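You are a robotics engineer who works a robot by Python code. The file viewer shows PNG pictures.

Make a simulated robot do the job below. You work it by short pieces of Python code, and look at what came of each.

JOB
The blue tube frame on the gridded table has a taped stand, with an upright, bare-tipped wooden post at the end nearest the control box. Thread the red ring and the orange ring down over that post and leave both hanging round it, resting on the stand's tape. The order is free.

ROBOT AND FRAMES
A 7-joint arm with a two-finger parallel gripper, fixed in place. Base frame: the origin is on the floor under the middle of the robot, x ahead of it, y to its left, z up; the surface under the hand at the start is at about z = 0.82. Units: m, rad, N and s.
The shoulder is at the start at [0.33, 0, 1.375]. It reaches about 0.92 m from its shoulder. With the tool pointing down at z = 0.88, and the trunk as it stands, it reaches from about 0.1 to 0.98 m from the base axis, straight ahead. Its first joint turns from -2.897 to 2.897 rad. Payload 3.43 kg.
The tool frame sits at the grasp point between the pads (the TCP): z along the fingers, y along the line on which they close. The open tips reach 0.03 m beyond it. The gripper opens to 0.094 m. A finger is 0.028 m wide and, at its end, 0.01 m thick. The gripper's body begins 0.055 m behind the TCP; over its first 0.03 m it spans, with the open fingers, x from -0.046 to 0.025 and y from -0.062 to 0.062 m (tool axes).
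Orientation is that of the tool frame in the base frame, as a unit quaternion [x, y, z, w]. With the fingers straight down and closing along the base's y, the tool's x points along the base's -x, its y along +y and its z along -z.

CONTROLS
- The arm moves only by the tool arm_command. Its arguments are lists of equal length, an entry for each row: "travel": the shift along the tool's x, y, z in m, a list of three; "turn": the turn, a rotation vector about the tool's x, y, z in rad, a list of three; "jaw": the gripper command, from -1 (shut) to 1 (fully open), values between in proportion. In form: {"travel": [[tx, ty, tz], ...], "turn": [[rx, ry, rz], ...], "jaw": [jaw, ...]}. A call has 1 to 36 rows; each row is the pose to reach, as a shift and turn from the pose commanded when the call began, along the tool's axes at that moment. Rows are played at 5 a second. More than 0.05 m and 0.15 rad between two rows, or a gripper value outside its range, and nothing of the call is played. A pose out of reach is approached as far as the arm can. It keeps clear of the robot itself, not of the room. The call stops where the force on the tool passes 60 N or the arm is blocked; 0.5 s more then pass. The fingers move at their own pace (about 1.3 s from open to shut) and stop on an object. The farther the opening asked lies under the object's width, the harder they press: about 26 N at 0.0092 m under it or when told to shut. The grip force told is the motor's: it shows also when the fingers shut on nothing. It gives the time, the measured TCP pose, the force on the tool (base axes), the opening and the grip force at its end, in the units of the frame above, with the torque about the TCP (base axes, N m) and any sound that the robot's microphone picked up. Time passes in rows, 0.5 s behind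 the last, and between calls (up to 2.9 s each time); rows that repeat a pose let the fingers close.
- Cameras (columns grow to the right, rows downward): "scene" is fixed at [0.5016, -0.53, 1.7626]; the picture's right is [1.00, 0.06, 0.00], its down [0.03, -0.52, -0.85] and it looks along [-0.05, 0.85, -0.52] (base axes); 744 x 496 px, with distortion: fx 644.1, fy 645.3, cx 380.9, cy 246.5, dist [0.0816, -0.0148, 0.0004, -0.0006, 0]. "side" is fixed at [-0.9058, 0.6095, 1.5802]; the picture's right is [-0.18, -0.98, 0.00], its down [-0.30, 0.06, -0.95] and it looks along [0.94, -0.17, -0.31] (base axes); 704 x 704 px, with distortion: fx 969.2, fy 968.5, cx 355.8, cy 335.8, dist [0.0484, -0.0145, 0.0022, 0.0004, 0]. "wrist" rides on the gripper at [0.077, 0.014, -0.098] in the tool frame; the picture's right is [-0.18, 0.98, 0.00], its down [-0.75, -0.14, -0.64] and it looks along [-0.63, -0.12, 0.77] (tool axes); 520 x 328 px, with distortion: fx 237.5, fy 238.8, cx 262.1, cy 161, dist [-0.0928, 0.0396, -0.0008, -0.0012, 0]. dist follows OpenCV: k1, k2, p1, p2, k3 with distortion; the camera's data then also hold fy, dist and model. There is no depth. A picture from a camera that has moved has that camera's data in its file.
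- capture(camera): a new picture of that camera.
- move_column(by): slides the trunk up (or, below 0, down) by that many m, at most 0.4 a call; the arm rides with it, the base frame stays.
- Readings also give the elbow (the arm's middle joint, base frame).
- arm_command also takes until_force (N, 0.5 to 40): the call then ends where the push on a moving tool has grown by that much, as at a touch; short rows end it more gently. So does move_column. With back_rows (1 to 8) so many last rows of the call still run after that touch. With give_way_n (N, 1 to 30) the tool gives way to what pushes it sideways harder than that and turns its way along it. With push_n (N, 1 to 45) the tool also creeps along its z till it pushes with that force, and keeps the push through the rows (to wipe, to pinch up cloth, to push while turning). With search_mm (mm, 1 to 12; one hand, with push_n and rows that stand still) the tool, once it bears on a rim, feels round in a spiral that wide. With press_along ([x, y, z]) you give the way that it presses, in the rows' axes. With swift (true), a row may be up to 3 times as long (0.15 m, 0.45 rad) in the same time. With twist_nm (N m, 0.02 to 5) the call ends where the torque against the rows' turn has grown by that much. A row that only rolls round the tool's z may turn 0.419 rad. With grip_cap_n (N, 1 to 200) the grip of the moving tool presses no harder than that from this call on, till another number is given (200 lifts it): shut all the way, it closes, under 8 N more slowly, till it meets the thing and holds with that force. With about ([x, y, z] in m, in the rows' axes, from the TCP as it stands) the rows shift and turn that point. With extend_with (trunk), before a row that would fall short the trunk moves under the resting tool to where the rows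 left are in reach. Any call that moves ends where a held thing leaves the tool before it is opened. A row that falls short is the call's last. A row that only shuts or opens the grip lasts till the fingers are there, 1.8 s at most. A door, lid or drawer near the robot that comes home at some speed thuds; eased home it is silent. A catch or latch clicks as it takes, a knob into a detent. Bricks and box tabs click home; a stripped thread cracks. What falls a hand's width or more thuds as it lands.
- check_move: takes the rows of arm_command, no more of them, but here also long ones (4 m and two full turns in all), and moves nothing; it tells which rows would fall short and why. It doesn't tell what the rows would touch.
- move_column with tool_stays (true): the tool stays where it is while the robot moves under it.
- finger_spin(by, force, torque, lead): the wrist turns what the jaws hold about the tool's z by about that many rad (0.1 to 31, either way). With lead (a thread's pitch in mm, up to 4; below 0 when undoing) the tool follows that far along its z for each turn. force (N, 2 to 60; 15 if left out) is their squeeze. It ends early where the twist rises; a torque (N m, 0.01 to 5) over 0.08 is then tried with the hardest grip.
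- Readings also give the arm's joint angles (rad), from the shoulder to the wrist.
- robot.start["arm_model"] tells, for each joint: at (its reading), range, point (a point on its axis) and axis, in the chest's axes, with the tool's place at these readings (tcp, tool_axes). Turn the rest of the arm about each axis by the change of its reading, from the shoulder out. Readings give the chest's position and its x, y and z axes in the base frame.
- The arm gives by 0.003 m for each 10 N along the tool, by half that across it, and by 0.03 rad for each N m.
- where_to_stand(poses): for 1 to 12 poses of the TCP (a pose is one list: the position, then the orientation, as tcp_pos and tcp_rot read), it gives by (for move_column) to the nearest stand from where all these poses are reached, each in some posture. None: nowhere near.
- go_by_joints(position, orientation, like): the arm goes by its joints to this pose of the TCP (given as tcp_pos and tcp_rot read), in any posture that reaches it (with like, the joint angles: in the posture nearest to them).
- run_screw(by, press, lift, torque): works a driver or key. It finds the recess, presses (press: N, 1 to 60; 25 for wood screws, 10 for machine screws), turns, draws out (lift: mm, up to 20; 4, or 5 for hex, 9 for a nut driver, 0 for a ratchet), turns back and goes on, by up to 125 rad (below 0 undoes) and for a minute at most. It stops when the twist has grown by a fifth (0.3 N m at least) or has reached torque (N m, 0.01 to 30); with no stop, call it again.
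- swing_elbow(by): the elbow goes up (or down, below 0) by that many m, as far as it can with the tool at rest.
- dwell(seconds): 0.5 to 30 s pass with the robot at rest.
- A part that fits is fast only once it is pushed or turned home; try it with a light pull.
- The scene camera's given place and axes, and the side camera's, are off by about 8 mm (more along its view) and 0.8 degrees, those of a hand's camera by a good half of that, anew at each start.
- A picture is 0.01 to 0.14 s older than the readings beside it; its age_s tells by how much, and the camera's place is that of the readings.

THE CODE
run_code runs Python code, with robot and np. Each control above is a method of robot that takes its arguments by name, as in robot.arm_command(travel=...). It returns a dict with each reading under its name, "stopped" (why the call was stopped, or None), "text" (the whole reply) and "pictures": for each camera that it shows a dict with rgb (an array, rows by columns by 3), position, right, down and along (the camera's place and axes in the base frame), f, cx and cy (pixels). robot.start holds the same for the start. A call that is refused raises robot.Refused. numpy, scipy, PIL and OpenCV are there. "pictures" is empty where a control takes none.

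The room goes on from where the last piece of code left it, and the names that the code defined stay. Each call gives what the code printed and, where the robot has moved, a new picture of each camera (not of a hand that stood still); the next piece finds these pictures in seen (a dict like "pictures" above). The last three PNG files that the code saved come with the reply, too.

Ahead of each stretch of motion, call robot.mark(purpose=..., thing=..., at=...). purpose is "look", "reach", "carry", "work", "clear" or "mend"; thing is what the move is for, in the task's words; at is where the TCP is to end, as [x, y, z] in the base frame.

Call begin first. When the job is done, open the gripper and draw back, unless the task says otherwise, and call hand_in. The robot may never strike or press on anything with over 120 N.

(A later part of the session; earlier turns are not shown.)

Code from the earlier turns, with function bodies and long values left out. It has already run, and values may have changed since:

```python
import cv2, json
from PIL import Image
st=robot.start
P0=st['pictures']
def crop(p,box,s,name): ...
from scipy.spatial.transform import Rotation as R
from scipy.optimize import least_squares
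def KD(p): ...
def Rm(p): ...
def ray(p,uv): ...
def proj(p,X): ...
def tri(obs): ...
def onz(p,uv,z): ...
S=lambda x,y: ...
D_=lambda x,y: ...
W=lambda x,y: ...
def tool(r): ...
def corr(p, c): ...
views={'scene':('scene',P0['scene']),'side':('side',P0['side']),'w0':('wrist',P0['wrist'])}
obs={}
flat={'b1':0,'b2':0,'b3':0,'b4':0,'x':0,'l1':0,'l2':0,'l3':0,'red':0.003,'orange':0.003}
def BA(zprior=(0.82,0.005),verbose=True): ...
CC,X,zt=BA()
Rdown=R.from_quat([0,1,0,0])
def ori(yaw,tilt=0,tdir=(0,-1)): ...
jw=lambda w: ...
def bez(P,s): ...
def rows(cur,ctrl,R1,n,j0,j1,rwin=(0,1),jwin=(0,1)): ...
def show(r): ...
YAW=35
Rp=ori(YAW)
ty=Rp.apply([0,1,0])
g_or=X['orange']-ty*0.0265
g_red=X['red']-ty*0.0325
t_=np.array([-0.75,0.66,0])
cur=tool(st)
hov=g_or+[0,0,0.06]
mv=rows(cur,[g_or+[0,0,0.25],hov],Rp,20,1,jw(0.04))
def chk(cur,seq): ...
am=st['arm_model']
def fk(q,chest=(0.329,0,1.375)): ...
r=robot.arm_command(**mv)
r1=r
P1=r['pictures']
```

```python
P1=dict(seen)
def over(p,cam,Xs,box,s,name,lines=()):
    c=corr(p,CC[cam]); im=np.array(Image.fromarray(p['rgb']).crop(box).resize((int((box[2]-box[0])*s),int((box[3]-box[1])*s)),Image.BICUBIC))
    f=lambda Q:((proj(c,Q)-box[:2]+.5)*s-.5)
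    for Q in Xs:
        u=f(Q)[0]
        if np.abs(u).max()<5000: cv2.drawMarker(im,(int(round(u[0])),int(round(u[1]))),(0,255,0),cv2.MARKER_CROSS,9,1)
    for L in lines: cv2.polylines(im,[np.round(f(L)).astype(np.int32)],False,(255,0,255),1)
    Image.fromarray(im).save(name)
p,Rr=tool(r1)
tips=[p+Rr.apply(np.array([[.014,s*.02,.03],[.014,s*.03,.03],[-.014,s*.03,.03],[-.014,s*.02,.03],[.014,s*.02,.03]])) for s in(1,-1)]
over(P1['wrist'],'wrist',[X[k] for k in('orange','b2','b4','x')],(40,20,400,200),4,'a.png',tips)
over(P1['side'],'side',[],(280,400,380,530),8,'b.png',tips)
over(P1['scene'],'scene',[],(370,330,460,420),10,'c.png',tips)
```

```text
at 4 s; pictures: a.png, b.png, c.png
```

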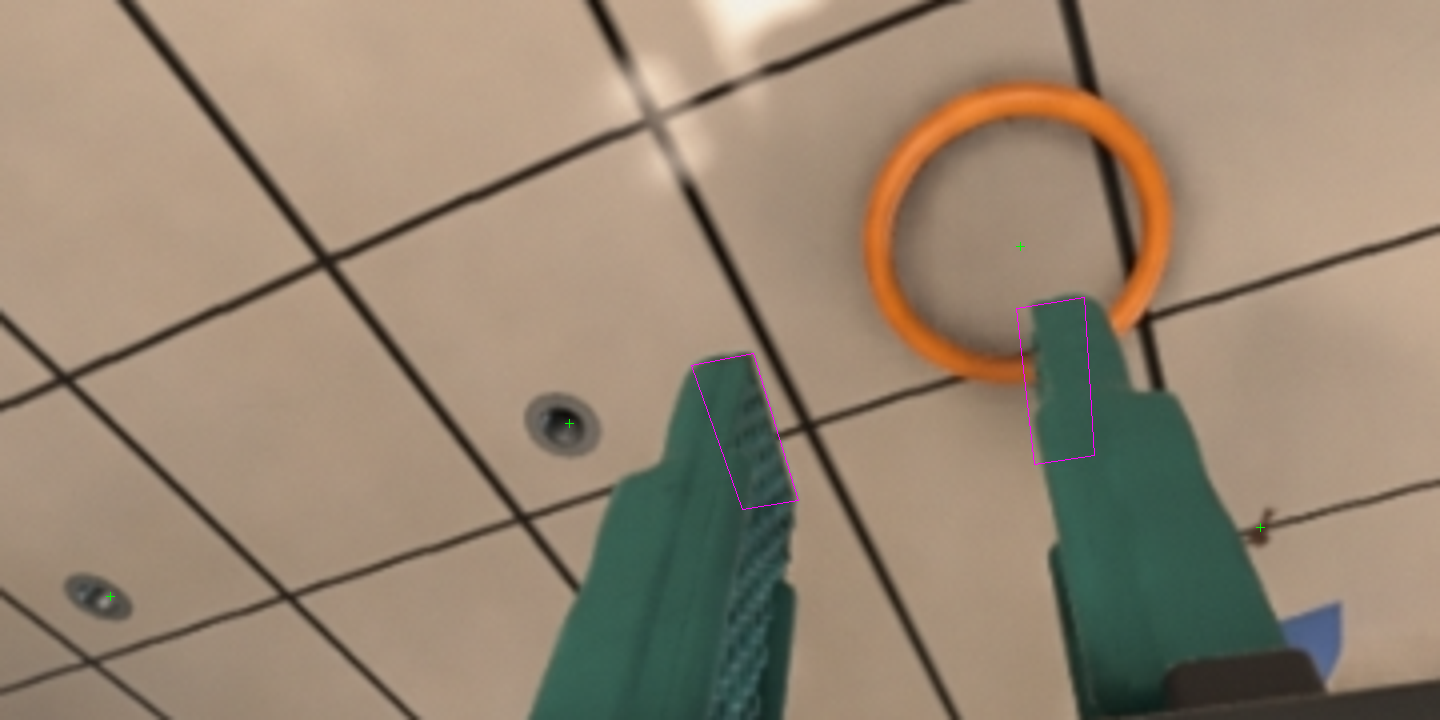

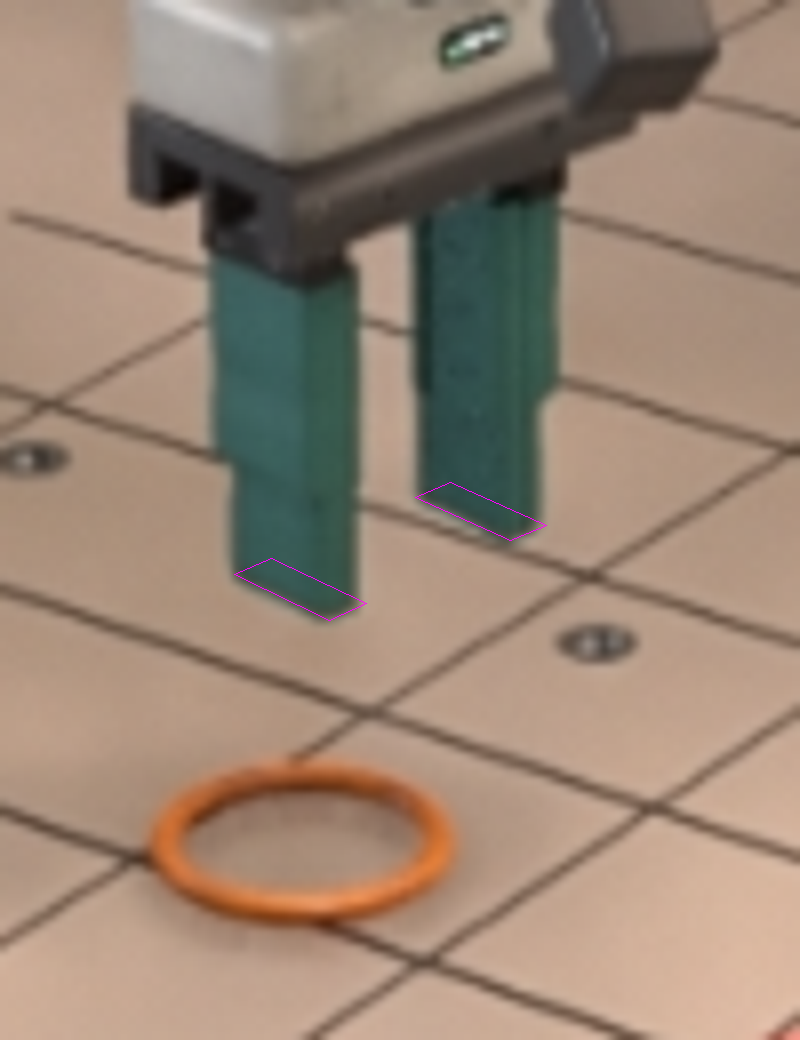

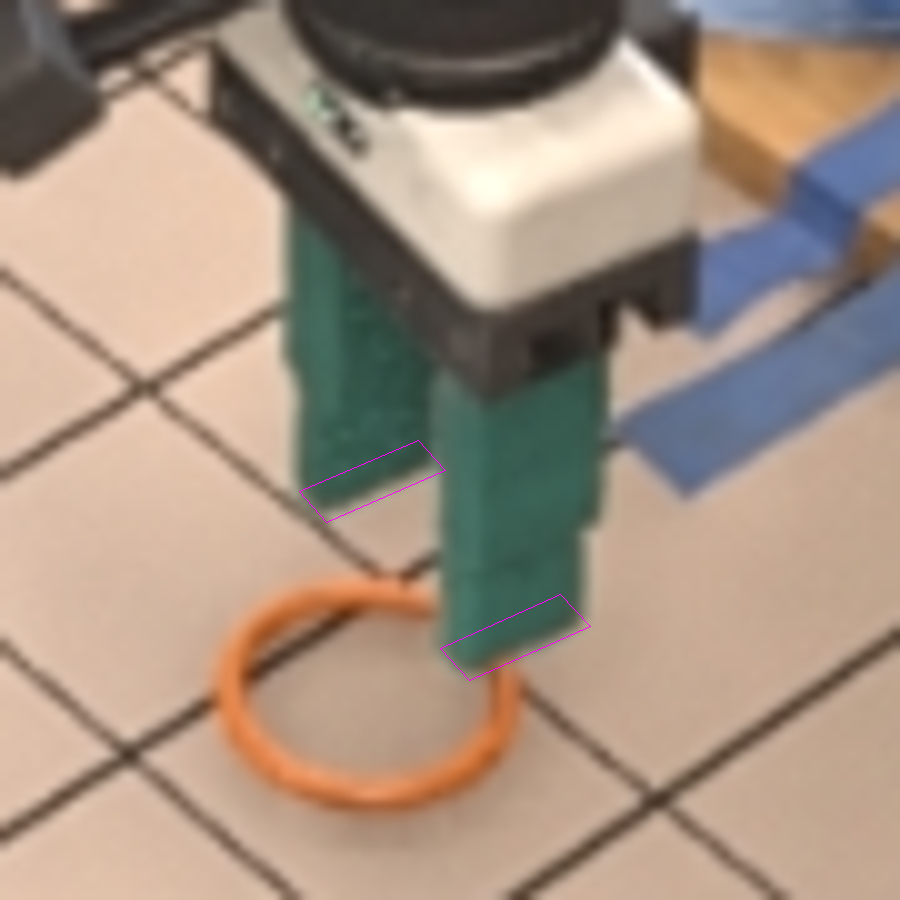

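```python
def Cp(box,s): return lambda x,y:(box[0]+(x+.5)/s-.5,box[1]+(y+.5)/s-.5)
f=Cp((40,20),4)
views['w1']=('wrist',P1['wrist'])
obs['b2']['w1']=f(562,424);obs['b4']['w1']=f(98,597);obs['x']['w1']=f(1261,528)
fs=Cp((280,400),8);fc=Cp((370,330),10)
obs['g1']={'w1':f(806,427),'side':fs(651,806),'scene':fc(657,799),'w0':W(346,381)}
obs['g2']={'w1':f(654,119),'side':fs(424,961),'scene':S(480,1031),'w0':W(279,331)}
obs['g3']={'w1':f(524,518),'side':D_(879,774),'scene':S(699,1054),'w0':W(292,452)}
for k in('g1','g2','g3'): flat[k]=0
CC,X,zt=BA(verbose=False)
w1=corr(P1['wrist'],CC['wrist'])
outer=[(864,245),(880,175),(930,112),(1025,82),(1110,102),(1160,160),(1172,220),(1155,290),(1000,383),(930,360),(885,315)]
inner=[(893,243),(908,185),(950,138),(1025,116),(1090,133),(1130,178),(1141,222),(1128,280),(1005,354),(945,337),(908,298)]
def circ(Q):
    A=np.c_[2*Q[:,:2],np.ones(len(Q))];s=np.linalg.lstsq(A,(Q[:,:2]**2).sum(1),rcond=None)[0];return s[:2],np.sqrt(s[2]+s[:2]@s[:2])
for L in(outer,inner): print(circ(np.array([onz(w1,f(*u),zt+.0027) for u in L])))
CC,X,zt=BA()
```

```text
(array([0.4864, 0.4313]), np.float64(0.030699237729768403))
(array([0.4862, 0.431 ]), np.float64(0.024516001341937196))
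cost 504.59350167752245 zt 0.8209366882696677 0.002857844023969423
[[-0.0032  0.0004  0.0036  0.0057 -0.0046 -0.0062]
 [-0.0025  0.0023  0.0051 -0.0071 -0.008  -0.0075]
 [-0.001   0.0013 -0.0001 -0.0076 -0.0036 -0.0028]]
red [0.3572 0.3361 0.824 ] [0.0025 0.0023 0.0029] {'scene': [0.1, -0.2], 'side': [-0.0, 0.2], 'w0': [-0.3, 0.2]}
orange [0.4867 0.4308 0.8239] [0.0026 0.0024 0.0029] {'scene': [0.0, -0.1], 'side': [-0.0, 0.1], 'w0': [-0.3, 0.0]}
b1 [0.6776 0.4664 0.8213] [0.0029 0.0027 0.0029] {'scene': [0.1, 0.2], 'side': [0.1, 0.2], 'w0': [0.3, -0.1]}
b2 [0.5677 0.3566 0.821 ] [0.0026 0.0024 0.0029] {'scene': [-0.1, -0.2], 'side': [-0.0, 0.7], 'w0': [0.1, -0.0], 'w1': [-0.2, 0.2]}
b3 [0.7885 0.3563 0.8211] [0.0031 0.0029 0.0029] {'scene': [0.0, -0.1], 'side': [0.2, 0.3], 'w0': [0.3, 0.3]}
b4 [0.6782 0.2466 0.8209] [0.0028 0.0027 0.0029] {'scene': [-0.1, -0.0], 'side': [0.2, 0.4], 'w0': [0.1, 0.0], 'w1': [-0.0, 0.3]}
x [0.5251 0.5235 0.8211] [0.0025 0.0025 0.0029] {'scene': [-0.1, 0.1], 'side': [0.2, 0.3], 'w0': [0.3, -0.2], 'w1': [-0.0, 0.2]}
tip [0.6848 0.6282 0.959 ] [0.003 0.003 0.003] {'scene': [0.0, -0.0], 'side': [0.0, 0.0]}
tip2 [0.613  0.7313 0.955 ] [0.0031 0.0032 0.0036] {'scene': [-0.1, 0.1], 'w0': [0.1, 0.1]}
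l1 [0.7592 0.5119 0.821 ] [0.0031 0.0029 0.003 ] {'scene': [0.1, -0.0], 'side': [0.2, 0.1], 'w0': [0.3, -0.1]}
l2 [0.3278 0.2999 0.8214] [0.0025 0.0023 0.0029] {'scene': [0.3, 0.1], 'side': [0.0, 0.2], 'w0': [0.1, -0.1]}
l3 [0.2728 0.3546 0.8215] [0.0025 0.0023 0.0029] {'scene': [0.3, 0.1], 'side': [-0.0, 0.3], 'w0': [-0.1, -0.1]}
flap [0.6602 0.6501 0.953 ] [0.003  0.0029 0.003 ] {'scene': [0.1, -0.3], 'side': [0.1, 0.2]}
tapetop [0.6864 0.6262 0.9313] [0.0031 0.0029 0.003 ] {'scene': [0.1, -0.2], 'side': [0.1, 0.2]}
g1 [0.5446 0.4082 0.8207] [0.0026 0.0024 0.0029] {'w1': [-0.3, -0.7], 'side': [-34.8, -11.0], 'scene': [-0.0, 0.3], 'w0': [0.2, 0.1]}
g2 [0.4939 0.3588 0.82  ] [0.0025 0.0023 0.0029] {'w1': [0.9, 0.3], 'side': [28.0, -17.9], 'scene': [-0.8, 0.3], 'w0': [-0.8, 0.3]}
g3 [0.5992 0.3531 0.8202] [0.0027 0.0025 0.0029] {'w1': [-0.3, -0.4], 'side': [-7.6, -28.1], 'scene': [-0.1, -0.0], 'w0': [-0.5, -0.1]}
at 4 s; pictures: none, as the robot has not moved
```

```python
for k in('g1','g2','g3'): del obs[k]['side']
CC,X,zt=BA(verbose=False)
w1=corr(P1['wrist'],CC['wrist'])
c_or=circ(np.array([onz(w1,f(*u),zt+.003) for u in outer]))[0]
print(zt,c_or,X['tip'])
assert abs(zt-.82)<.004 and np.linalg.norm(c_or-[.4864,.4313])<.003
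g_or=np.r_[c_or,zt+0.03]-ty*0.026
p0,R0=tool(r1)
zs=list(np.arange(p0[2]-0.005,g_or[2]+0.006,-0.005))+list(g_or[2]+np.array([.005,.003,.002,.001,0,-.001,-.002,-.003,-.004,-.005]))
T=[];U=[]
for i,z in enumerate(zs):
    a=min(1,(i+1)/6); q=p0+(g_or-p0)*a; q[2]=z
    T.append(R0.inv().apply(q-p0).tolist());U.append([0,0,0])
robot.mark(purpose="reach",thing="orange ring",at=g_or.tolist())
r=robot.arm_command(travel=T,turn=U,jaw=[jw(.04)]*len(T),until_force=2.5); show(r); print(r['text'])
r2=r
```

```text
0.8206685686861718 [0.4865 0.4312] [0.6845 0.6274 0.9586]
{'stopped': "stopped in row 19: the force on the tool changed by as much as was asked; the commanded pose now lies on the row's line, as far along as the tool got", 'clock': 8.7, 'tcp_pos': [0.5016, 0.4101, 0.8496], 'tcp_rot': [-0.301, 0.954, 0.0, 0.001], 'force': [-0.4, -1.0, 0.7], 'gripper_width': 0.0401, 'grip_force': 0.1, 'joint angles': [-2.018, 1.114, 1.937, 1.4, -1.143, -1.166, -0.166], 'elbow': [0.2179, 0.3101, 1.1995], 'chest position': [0.3291, 0.0002, 1.3743]}
clock: 8.7
tcp_pos: [0.5016, 0.4101, 0.8496]
tcp_rot: [-0.301, 0.954, 0.0, 0.001]
force: [-0.4, -1.0, 0.7]
moment: [-0.01, 0.03, -0.01]
gripper_width: 0.0401
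grip_force: 0.1
joint angles: [-2.018, 1.114, 1.937, 1.4, -1.143, -1.166, -0.166]
elbow: [0.2179, 0.3101, 1.1995]
joints allow a turn about the tool's z of: [3.142, -3.491]
trunk travel left (down, up): [-0.57, 0.04]
chest position: [0.3291, 0.0002, 1.3743]
chest axes: [[1.0, 0.0, -0.0001], [0.0, 1.0, -0.0001], [0.0001, 0.0001, 1.0]]
stopped in row 19: the force on the tool changed by as much as was asked; the commanded pose now lies on the row's line, as far along as the tool got
at 9 s; pictures: scene, wrist, side
```

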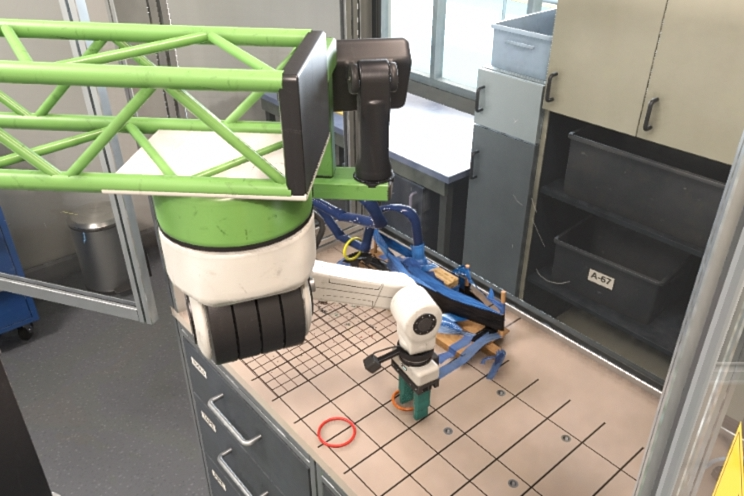

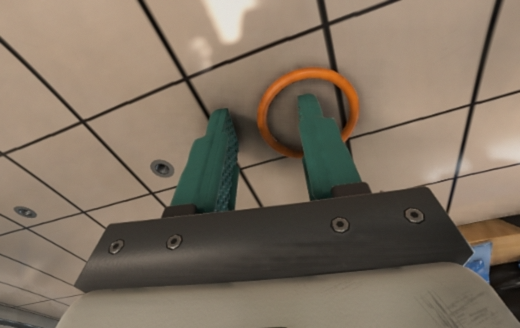

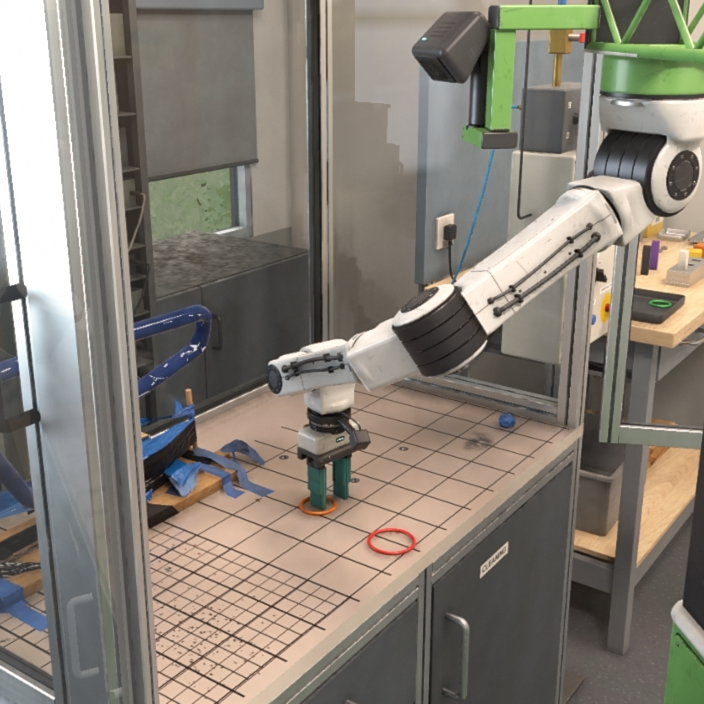

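```python
P2=dict(seen)
r=robot.arm_command(travel=[[0,0,-0.0002]]*5,turn=[[0,0,0]]*5,jaw=[-1]*5,grip_cap_n=15); show(r); r3=r
```

```text
{'stopped': None, 'clock': 11.4, 'tcp_pos': [0.5012, 0.4112, 0.8506], 'tcp_rot': [-0.3, 0.954, 0.0, 0.001], 'force': [0.0, 1.1, 1.5], 'gripper_width': 0.0084, 'grip_force': 18.0, 'joint angles': [-2.019, 1.114, 1.936, 1.398, -1.145, -1.168, -0.162], 'elbow': [0.222, 0.3081, 1.1976], 'chest position': [0.3291, 0.0002, 1.3743]}
at 11 s; pictures: scene, wrist, side
```

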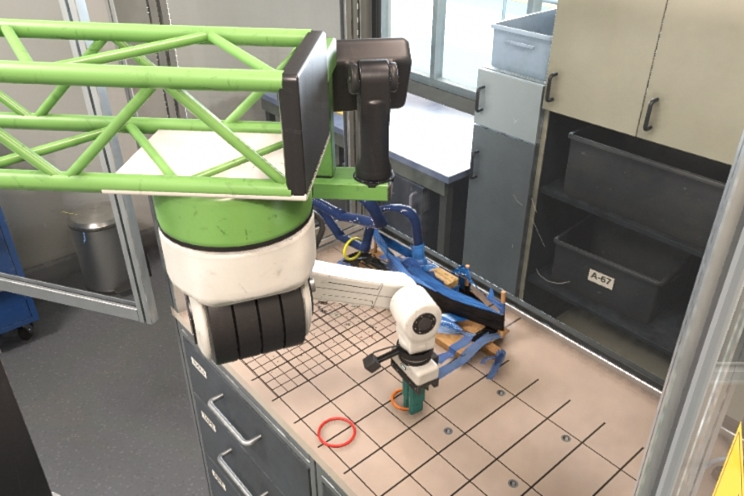

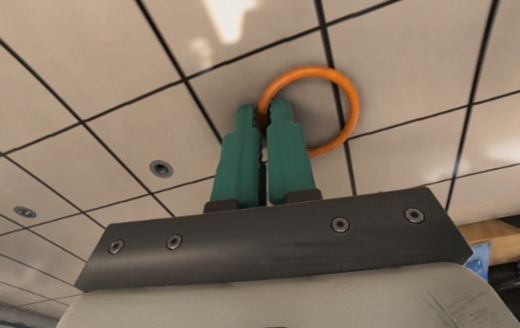

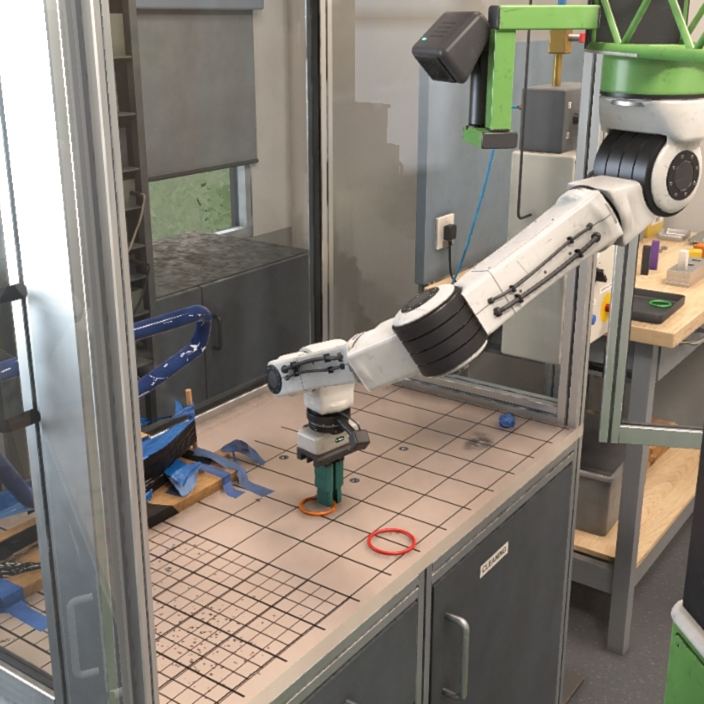

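```python
P3=dict(seen)
CC,X,zt=BA(zprior=(0.8198,0.0005),verbose=False); print(X['tip'],X['flap'],X['tapetop'],X['red'])
Rq=ori(YAW,25,(0,-1))
c=X['tip']-t_*0.011+[0,0,0.032]
end=c-Rq.apply([0,0.026,0.028]); print(end)
cur=tool(r3)
mv=rows(cur,[cur[0]+[0,0,0.19],end+[-0.04,-0.06,0.04],end],Rq,18,-1,-1,rwin=(0.2,0.95))
print(np.array([cur[0]+cur[1].apply(t)+(cur[1]*R.from_rotvec(u)).apply([0,.026,.028]) for t,u in zip(mv['travel'],mv['turn'])]))
assert 'every row' in robot.check_move(**mv)['text']
robot.mark(purpose="carry",thing="orange ring",at=(end-[0,0,0.06]).tolist())
r=robot.arm_command(**mv); show(r); r4=r
```

```text
[0.6848 0.6277 0.9578] [0.6603 0.6495 0.9519] [0.6864 0.6257 0.9302] [0.357  0.3364 0.8226]
[0.708  0.5893 1.0062]
max step 0.0315 0.0483
[[0.4864 0.4326 0.826 ]
 [0.4866 0.4327 0.8356]
 [0.4877 0.4335 0.8507]
 [0.4903 0.4354 0.8703]
 [0.4957 0.4396 0.8933]
 [0.5049 0.4469 0.9182]
 [0.5186 0.4579 0.9426]
 [0.5367 0.4725 0.9643]
 [0.5581 0.4901 0.9817]
 [0.5813 0.5094 0.9941]
 [0.6046 0.5295 1.0019]
 [0.6267 0.5494 1.0055]
 [0.6467 0.5682 1.0059]
 [0.6636 0.5852 1.0036]
 [0.6769 0.5996 0.9997]
 [0.6861 0.6108 0.9952]
 [0.6914 0.6179 0.9914]
 [0.693  0.6204 0.9898]]
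{'stopped': 'stopped in row 11: the held thing left the tool; the commanded pose is now the measured one', 'clock': 13.8, 'tcp_pos': [0.5949, 0.4794, 1.0169], 'tcp_rot': [-0.299, 0.949, 0.094, 0.028], 'force': [-1.2, 0.4, -0.1], 'gripper_width': 0.0, 'grip_force': 12.9, 'joint angles': [-1.801, 1.367, 1.717, 1.442, -1.192, -1.344, -0.319], 'elbow': [0.2815, 0.3598, 1.2911], 'chest position': [0.3302, 0.0016, 1.3738]}
at 14 s; pictures: scene, wrist, side
```

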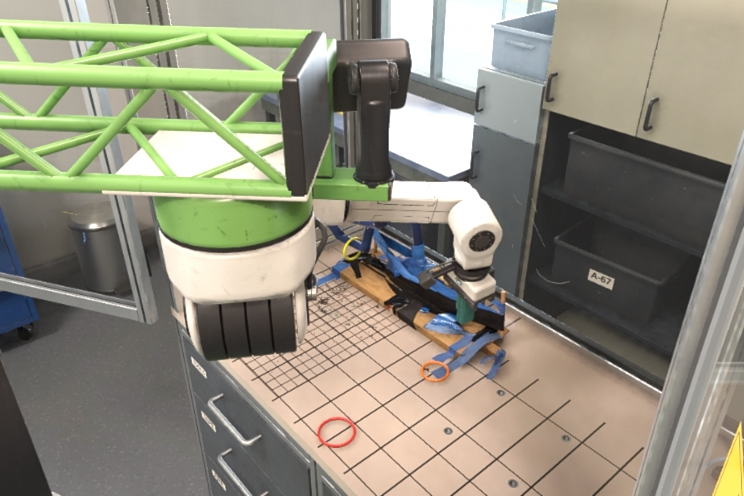

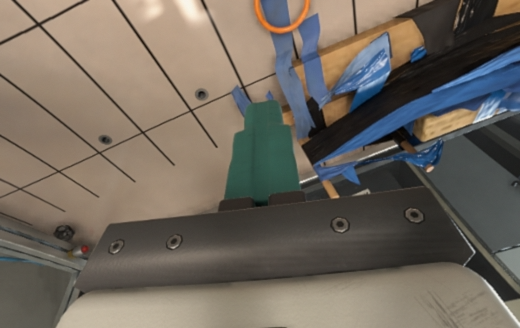

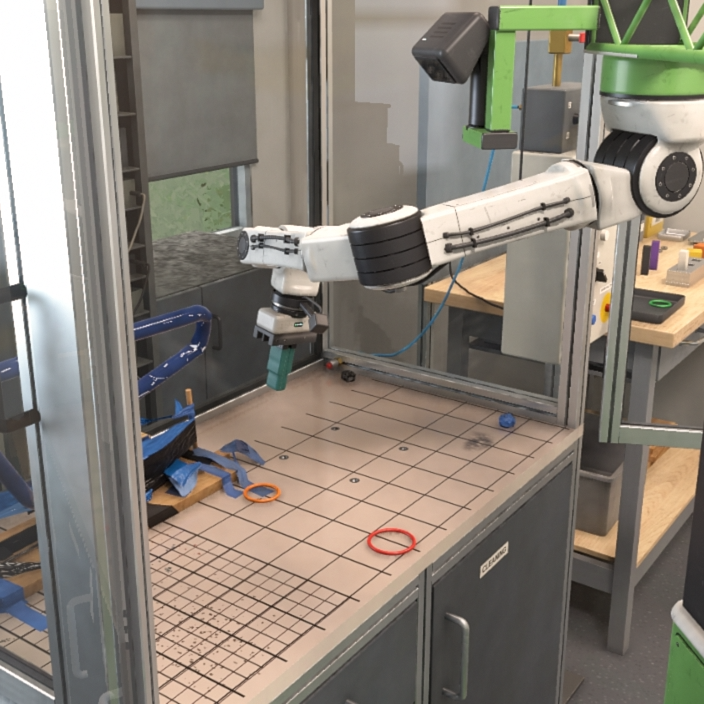

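```python
P4=dict(seen); print(r4['text'])
a=np.hstack([P2['wrist']['rgb'][55:185,195:370],P3['wrist']['rgb'][55:185,195:370]])
Image.fromarray(a).resize((a.shape[1]*5,a.shape[0]*5),Image.BICUBIC).save('a.png')
a=np.vstack([np.hstack([P2['side']['rgb'][470:525,290:360],P3['side']['rgb'][470:525,290:360]]),np.hstack([P2['scene']['rgb'][375:430,375:445],P3['scene']['rgb'][375:430,375:445]])])
Image.fromarray(a).resize((a.shape[1]*10,a.shape[0]*10),Image.BICUBIC).save('b.png')
a=np.hstack([P0['wrist']['rgb'][80:225,110:215],P0['wrist']['rgb'][80:225,335:450]]).astype(float)
a=(np.clip(a/160,0,1)**0.7*255).astype(np.uint8)
Image.fromarray(a).resize((a.shape[1]*7,a.shape[0]*7),Image.BICUBIC).save('c.png')
```

```text
clock: 13.8
tcp_pos: [0.5949, 0.4794, 1.0169]
tcp_rot: [-0.299, 0.949, 0.094, 0.028]
force: [-1.2, 0.4, -0.1]
moment: [0.02, 0.01, 0.03]
gripper_width: 0.0
grip_force: 12.9
joint angles: [-1.801, 1.367, 1.717, 1.442, -1.192, -1.344, -0.319]
elbow: [0.2815, 0.3598, 1.2911]
joints allow a turn about the tool's z of: [3.316, -3.665]
trunk travel left (down, up): [-0.569, 0.041]
chest position: [0.3302, 0.0016, 1.3738]
chest axes: [[1.0, 0.0001, 0.0], [-0.0001, 1.0, -0.0002], [0.0, 0.0002, 1.0]]
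heard: thud
stopped in row 11: the held thing left the tool; the commanded pose is now the measured one
at 14 s; pictures: a.png, b.png, c.png
```

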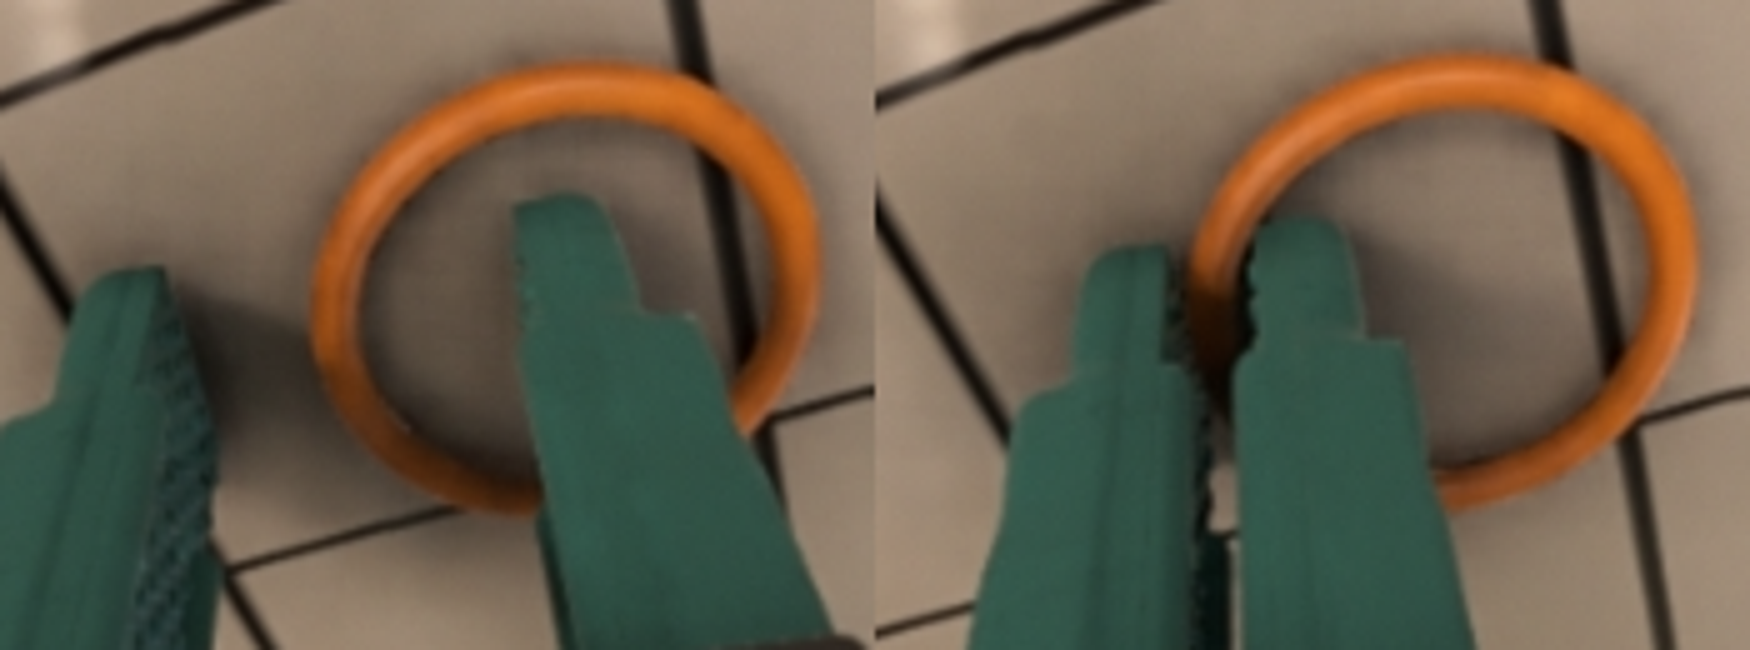

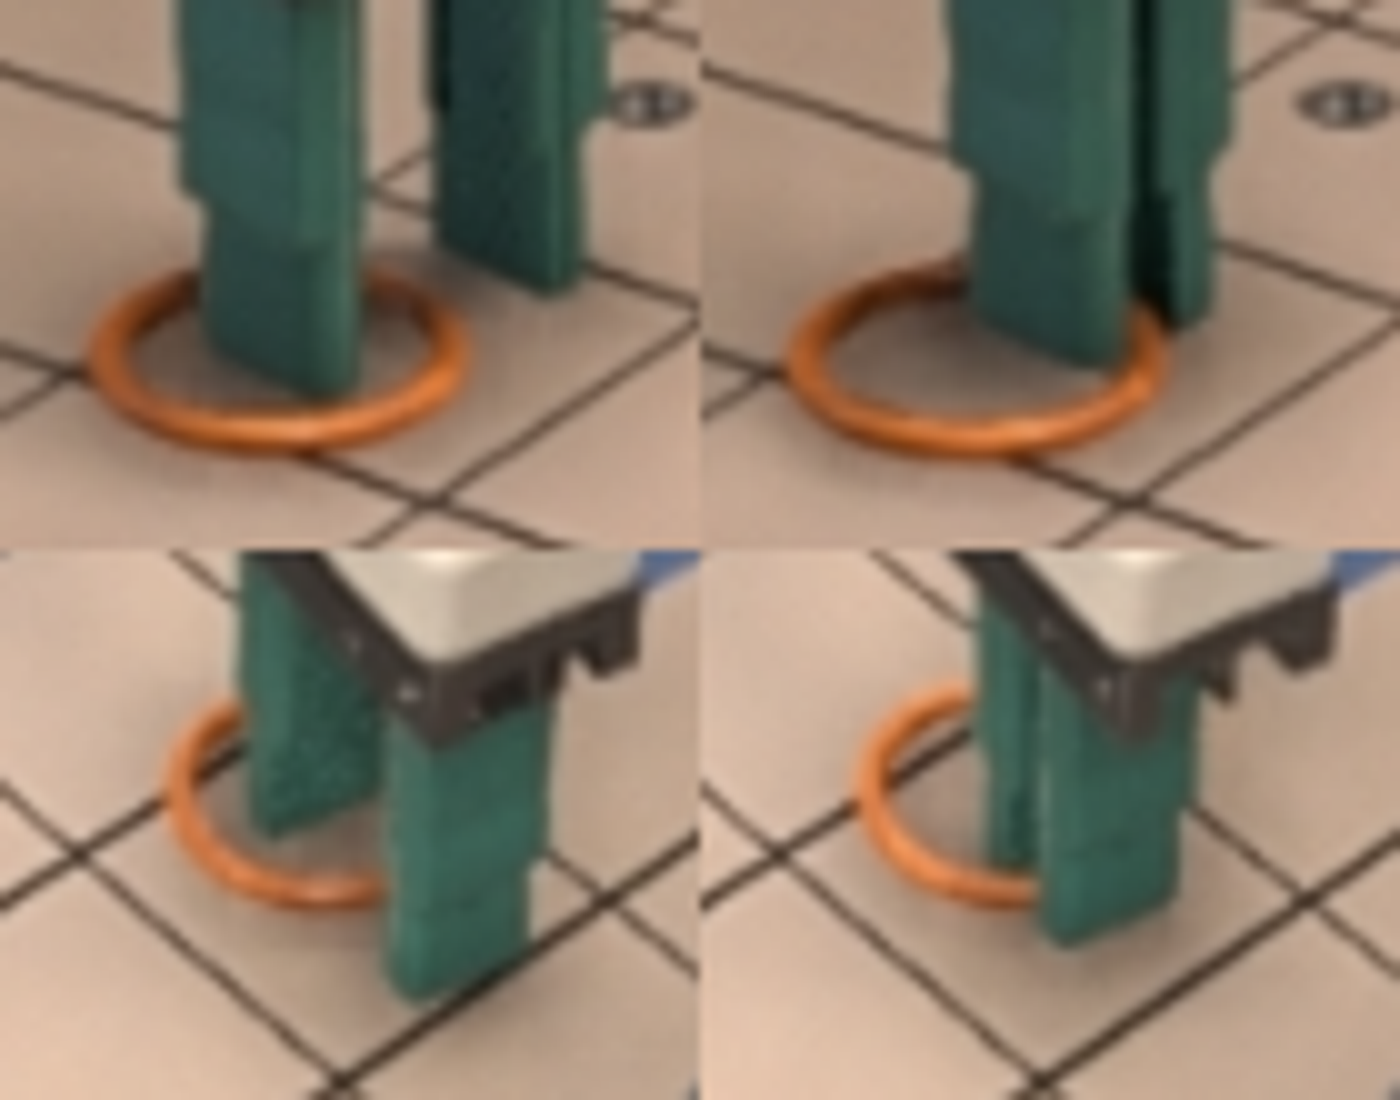

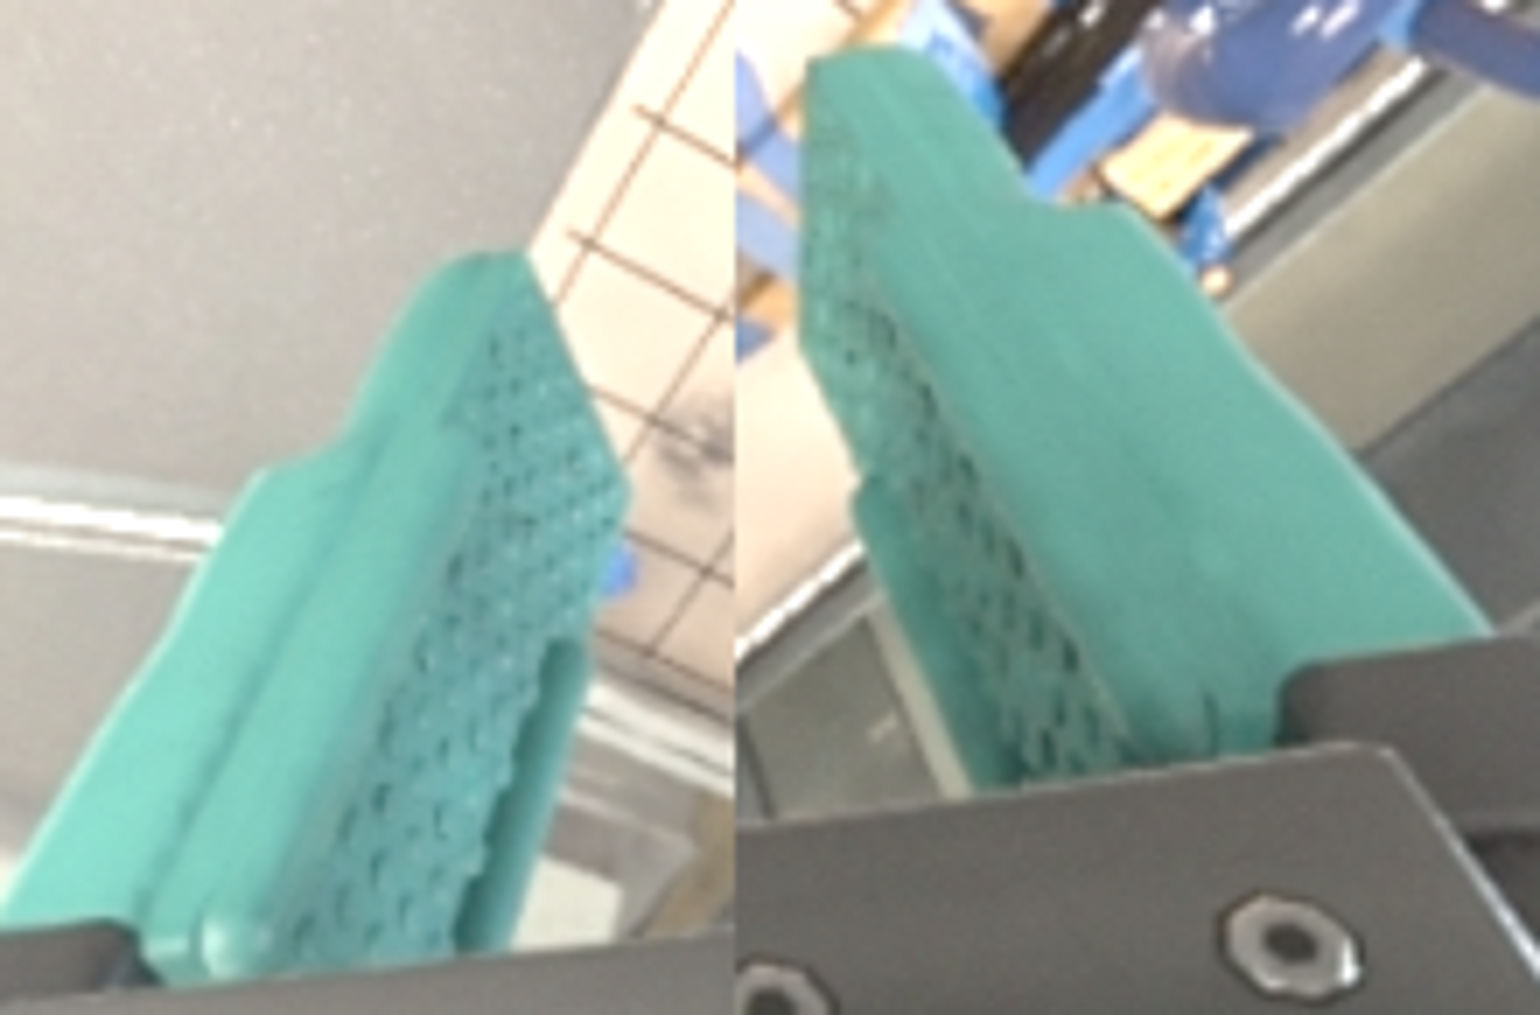

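```python
over(P4['wrist'],'wrist',[X[k] for k in('b1','b3','l1','tip','tip2','flap','tapetop')],(180,0,460,220),5,'a.png')
over(P4['side'],'side',[],(190,430,310,520),10,'b.png')
over(P4['scene'],'scene',[],(400,320,520,400),10,'c.png')
```

```text
at 14 s; pictures: a.png, b.png, c.png
```

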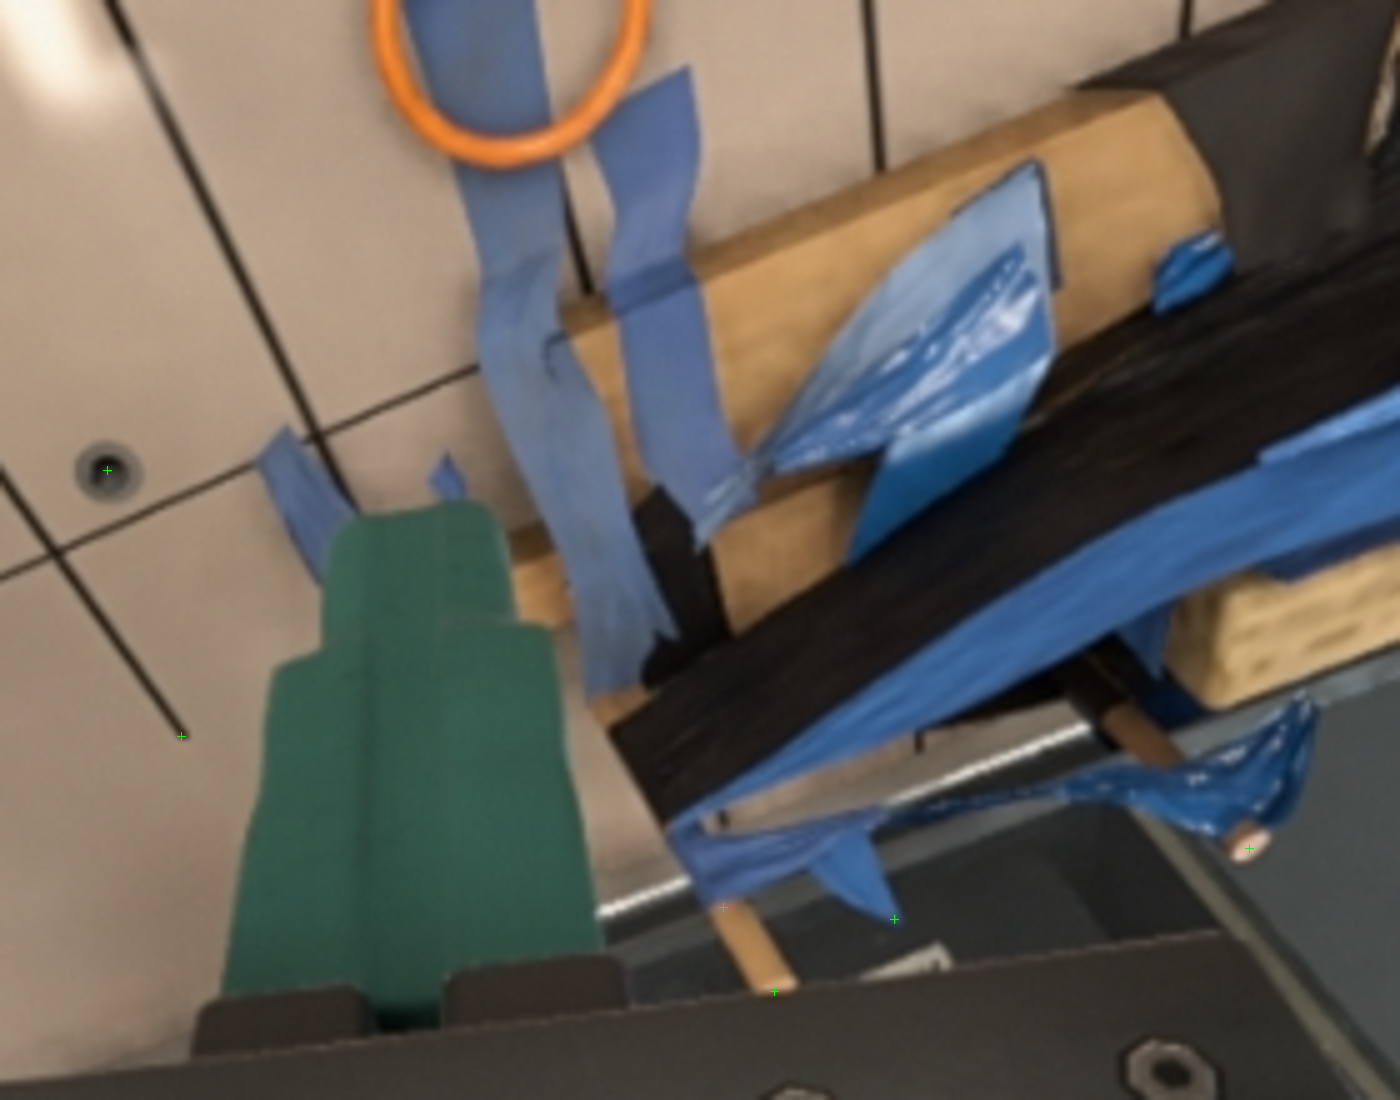

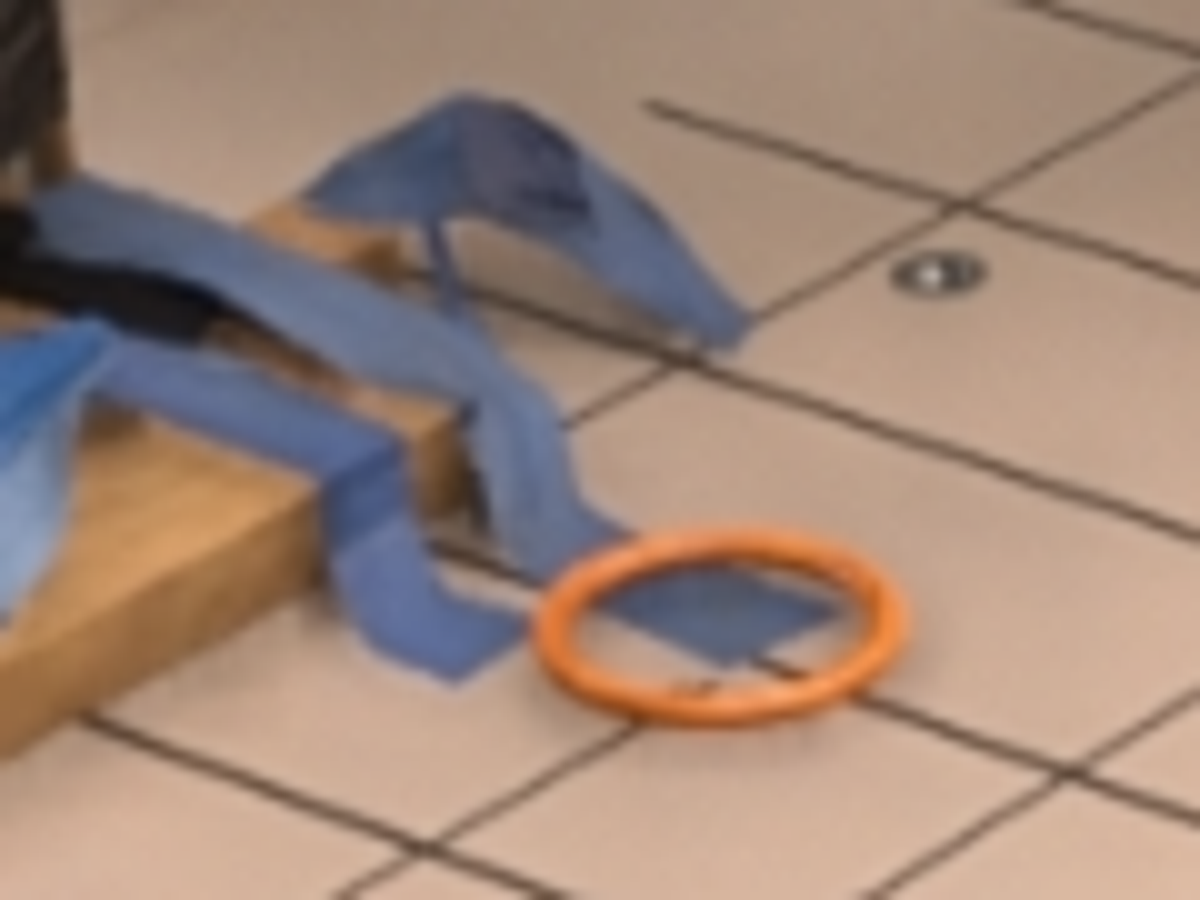

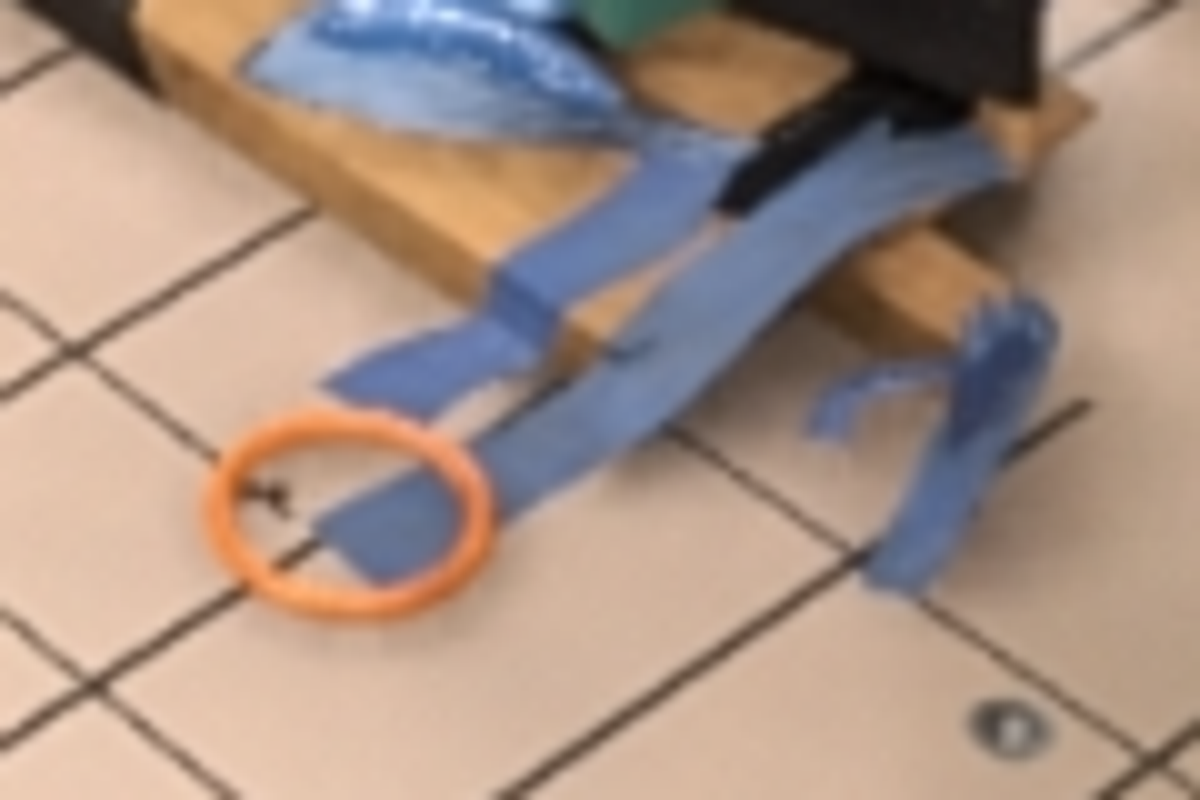

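```python
from scipy.ndimage import map_coordinates
def ringpts(c,n,Rr,N=72):
    n=np.array(n,float);n/=np.linalg.norm(n);a=np.cross(n,[0.3,1,0.01]);a/=np.linalg.norm(a);b=np.cross(n,a)
    th=np.linspace(0,2*np.pi,N+1);return np.array(c)+Rr*(np.outer(np.cos(th),a)+np.outer(np.sin(th),b))
def mask(rgb,col):
    h=cv2.cvtColor(rgb,cv2.COLOR_RGB2HSV).astype(int)
    if col=='orange': return (h[...,0]>=7)&(h[...,0]<=15)&(h[...,1]>150)&(h[...,2]>110)
    return ((h[...,0]<=5)|(h[...,0]>=172))&(h[...,1]>130)&(h[...,2]>80)
from scipy.spatial import cKDTree
def fitring(Ps,col,c0,n0,Rr,cams=('scene','side','wrist'),gate=0.008):
    n0=np.array(n0,float);n0/=np.linalg.norm(n0);a=np.cross(n0,[0.3,1,.01]);a/=np.linalg.norm(a);b=np.cross(n0,a)
    x=np.r_[c0,0,0]
    for g in (gate,0.0045):
        data=[]
        for cam in cams:
            cc=corr(Ps[cam],CC[cam]); v,u=np.nonzero(mask(Ps[cam]['rgb'],col)); U=np.c_[u,v].astype(float)
            if len(U)==0: continue
            sc_=np.linalg.norm(x[:3]-cc['position'])/cc['f']
            d,_=cKDTree(proj(cc,ringpts(x[:3],n0+a*x[3]+b*x[4],Rr,360))).query(U); U=U[d*sc_<g]
            if len(U)>10: data.append((cc,U))
        def res(x):
            out=[]
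            for cc,U in data:
                Q=proj(cc,ringpts(x[:3],n0+a*x[3]+b*x[4],Rr,360)); _,i=cKDTree(Q[:-1]).query(U)
                t=Q[i+1]-Q[i];t/=np.linalg.norm(t,axis=1)[:,None];e=U-Q[i]; out.append((e[:,0]*t[:,1]-e[:,1]*t[:,0])/np.sqrt(len(U)))
            return np.concatenate(out)
        s=least_squares(res,x,x_scale=[.001,.001,.001,.03,.03]);x=s.x
    n=n0+a*x[3]+b*x[4]; print([len(U) for _,U in data],s.cost)
    return x[:3],n/np.linalg.norm(n)
sc,sd_,w4=[corr(P4[c],CC[c]) for c in('scene','side','wrist')]
fw=Cp((180,0),5);fs=Cp((190,430),10);fc=Cp((400,320),10)
c0=tri([(sc,fc(350,513)),(sd_,fs(720,627))]);print(c0)
c_or,n_or=fitring(P4,'orange',c0[0],[0,0,1],0.0276);print(c_or,n_or)
for n,o in {'strip2 cornerA':[(sc,fc(320,385)),(sd_,fs(455,687)),(w4,fw(690,67))],
 'strip2 foot':[(sc,fc(483,315)),(sd_,fs(328,555)),(w4,fw(686,255))],
 'strip1 cornerA':[(sc,fc(313,527)),(sd_,fs(725,667))],'strip1 cornerB':[(sc,fc(380,590)),(sd_,fs(845,610))],
 'board top edge':[(sc,fc(495,270)),(sd_,fs(320,480)),(w4,fw(700,280))],
 'board corner':[(sc,fc(610,350)),(sd_,fs(465,405)),(w4,fw(560,338))],
 'fan':[(sc,fc(243,70)),(w4,fw(1035,163))]}.items():
    q,e=tri(o);print(n,q,e,q-c_or)
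# top view
def topview(p,cam,c,z,half=0.08,s=5000):
    g=np.arange(-half,half,1/s);xx,yy=np.meshgrid(g,-g);Q=np.c_[c[0]+xx.ravel(),c[1]+yy.ravel(),np.full(xx.size,z)]
    u=proj(corr(p,CC[cam]),Q).astype(np.float32).reshape(*xx.shape,2);return cv2.remap(p['rgb'],u[...,0],u[...,1],cv2.INTER_CUBIC)
Image.fromarray(np.hstack([topview(P4['scene'],'scene',c_or,.821),topview(P4['wrist'],'wrist',c_or,.821)])).save('a.png')
```

```text
(array([0.5436, 0.5159, 0.8235]), [0.0001, 0.0001])
[101, 234, 449] 1.7819859754973448
[0.5441 0.5164 0.8226] [-0.0283 -0.0255  0.9993]
strip2 cornerA [0.537  0.5602 0.8201] [0.0003, 0.0005, 0.0006] [-0.0071  0.0438 -0.0025]
strip2 foot [0.5724 0.5789 0.8272] [0.001, 0.0004, 0.0011] [0.0283 0.0625 0.0047]
strip1 cornerA [0.536  0.5156 0.8198] [0.0003, 0.0003] [-0.0081 -0.0008 -0.0028]
strip1 cornerB [0.5498 0.4948 0.8217] [0.0002, 0.0002] [ 0.0056 -0.0216 -0.0009]
board top edge [0.5743 0.5792 0.8398] [0.001, 0.0006, 0.001] [0.0301 0.0628 0.0173]
board corner [0.5988 0.554  0.8398] [0.0005, 0.0003, 0.0004] [0.0546 0.0376 0.0172]
fan [0.5184 0.6404 0.8425] [0.0005, 0.0005] [-0.0257  0.124   0.0199]
at 14 s; pictures: a.png
```

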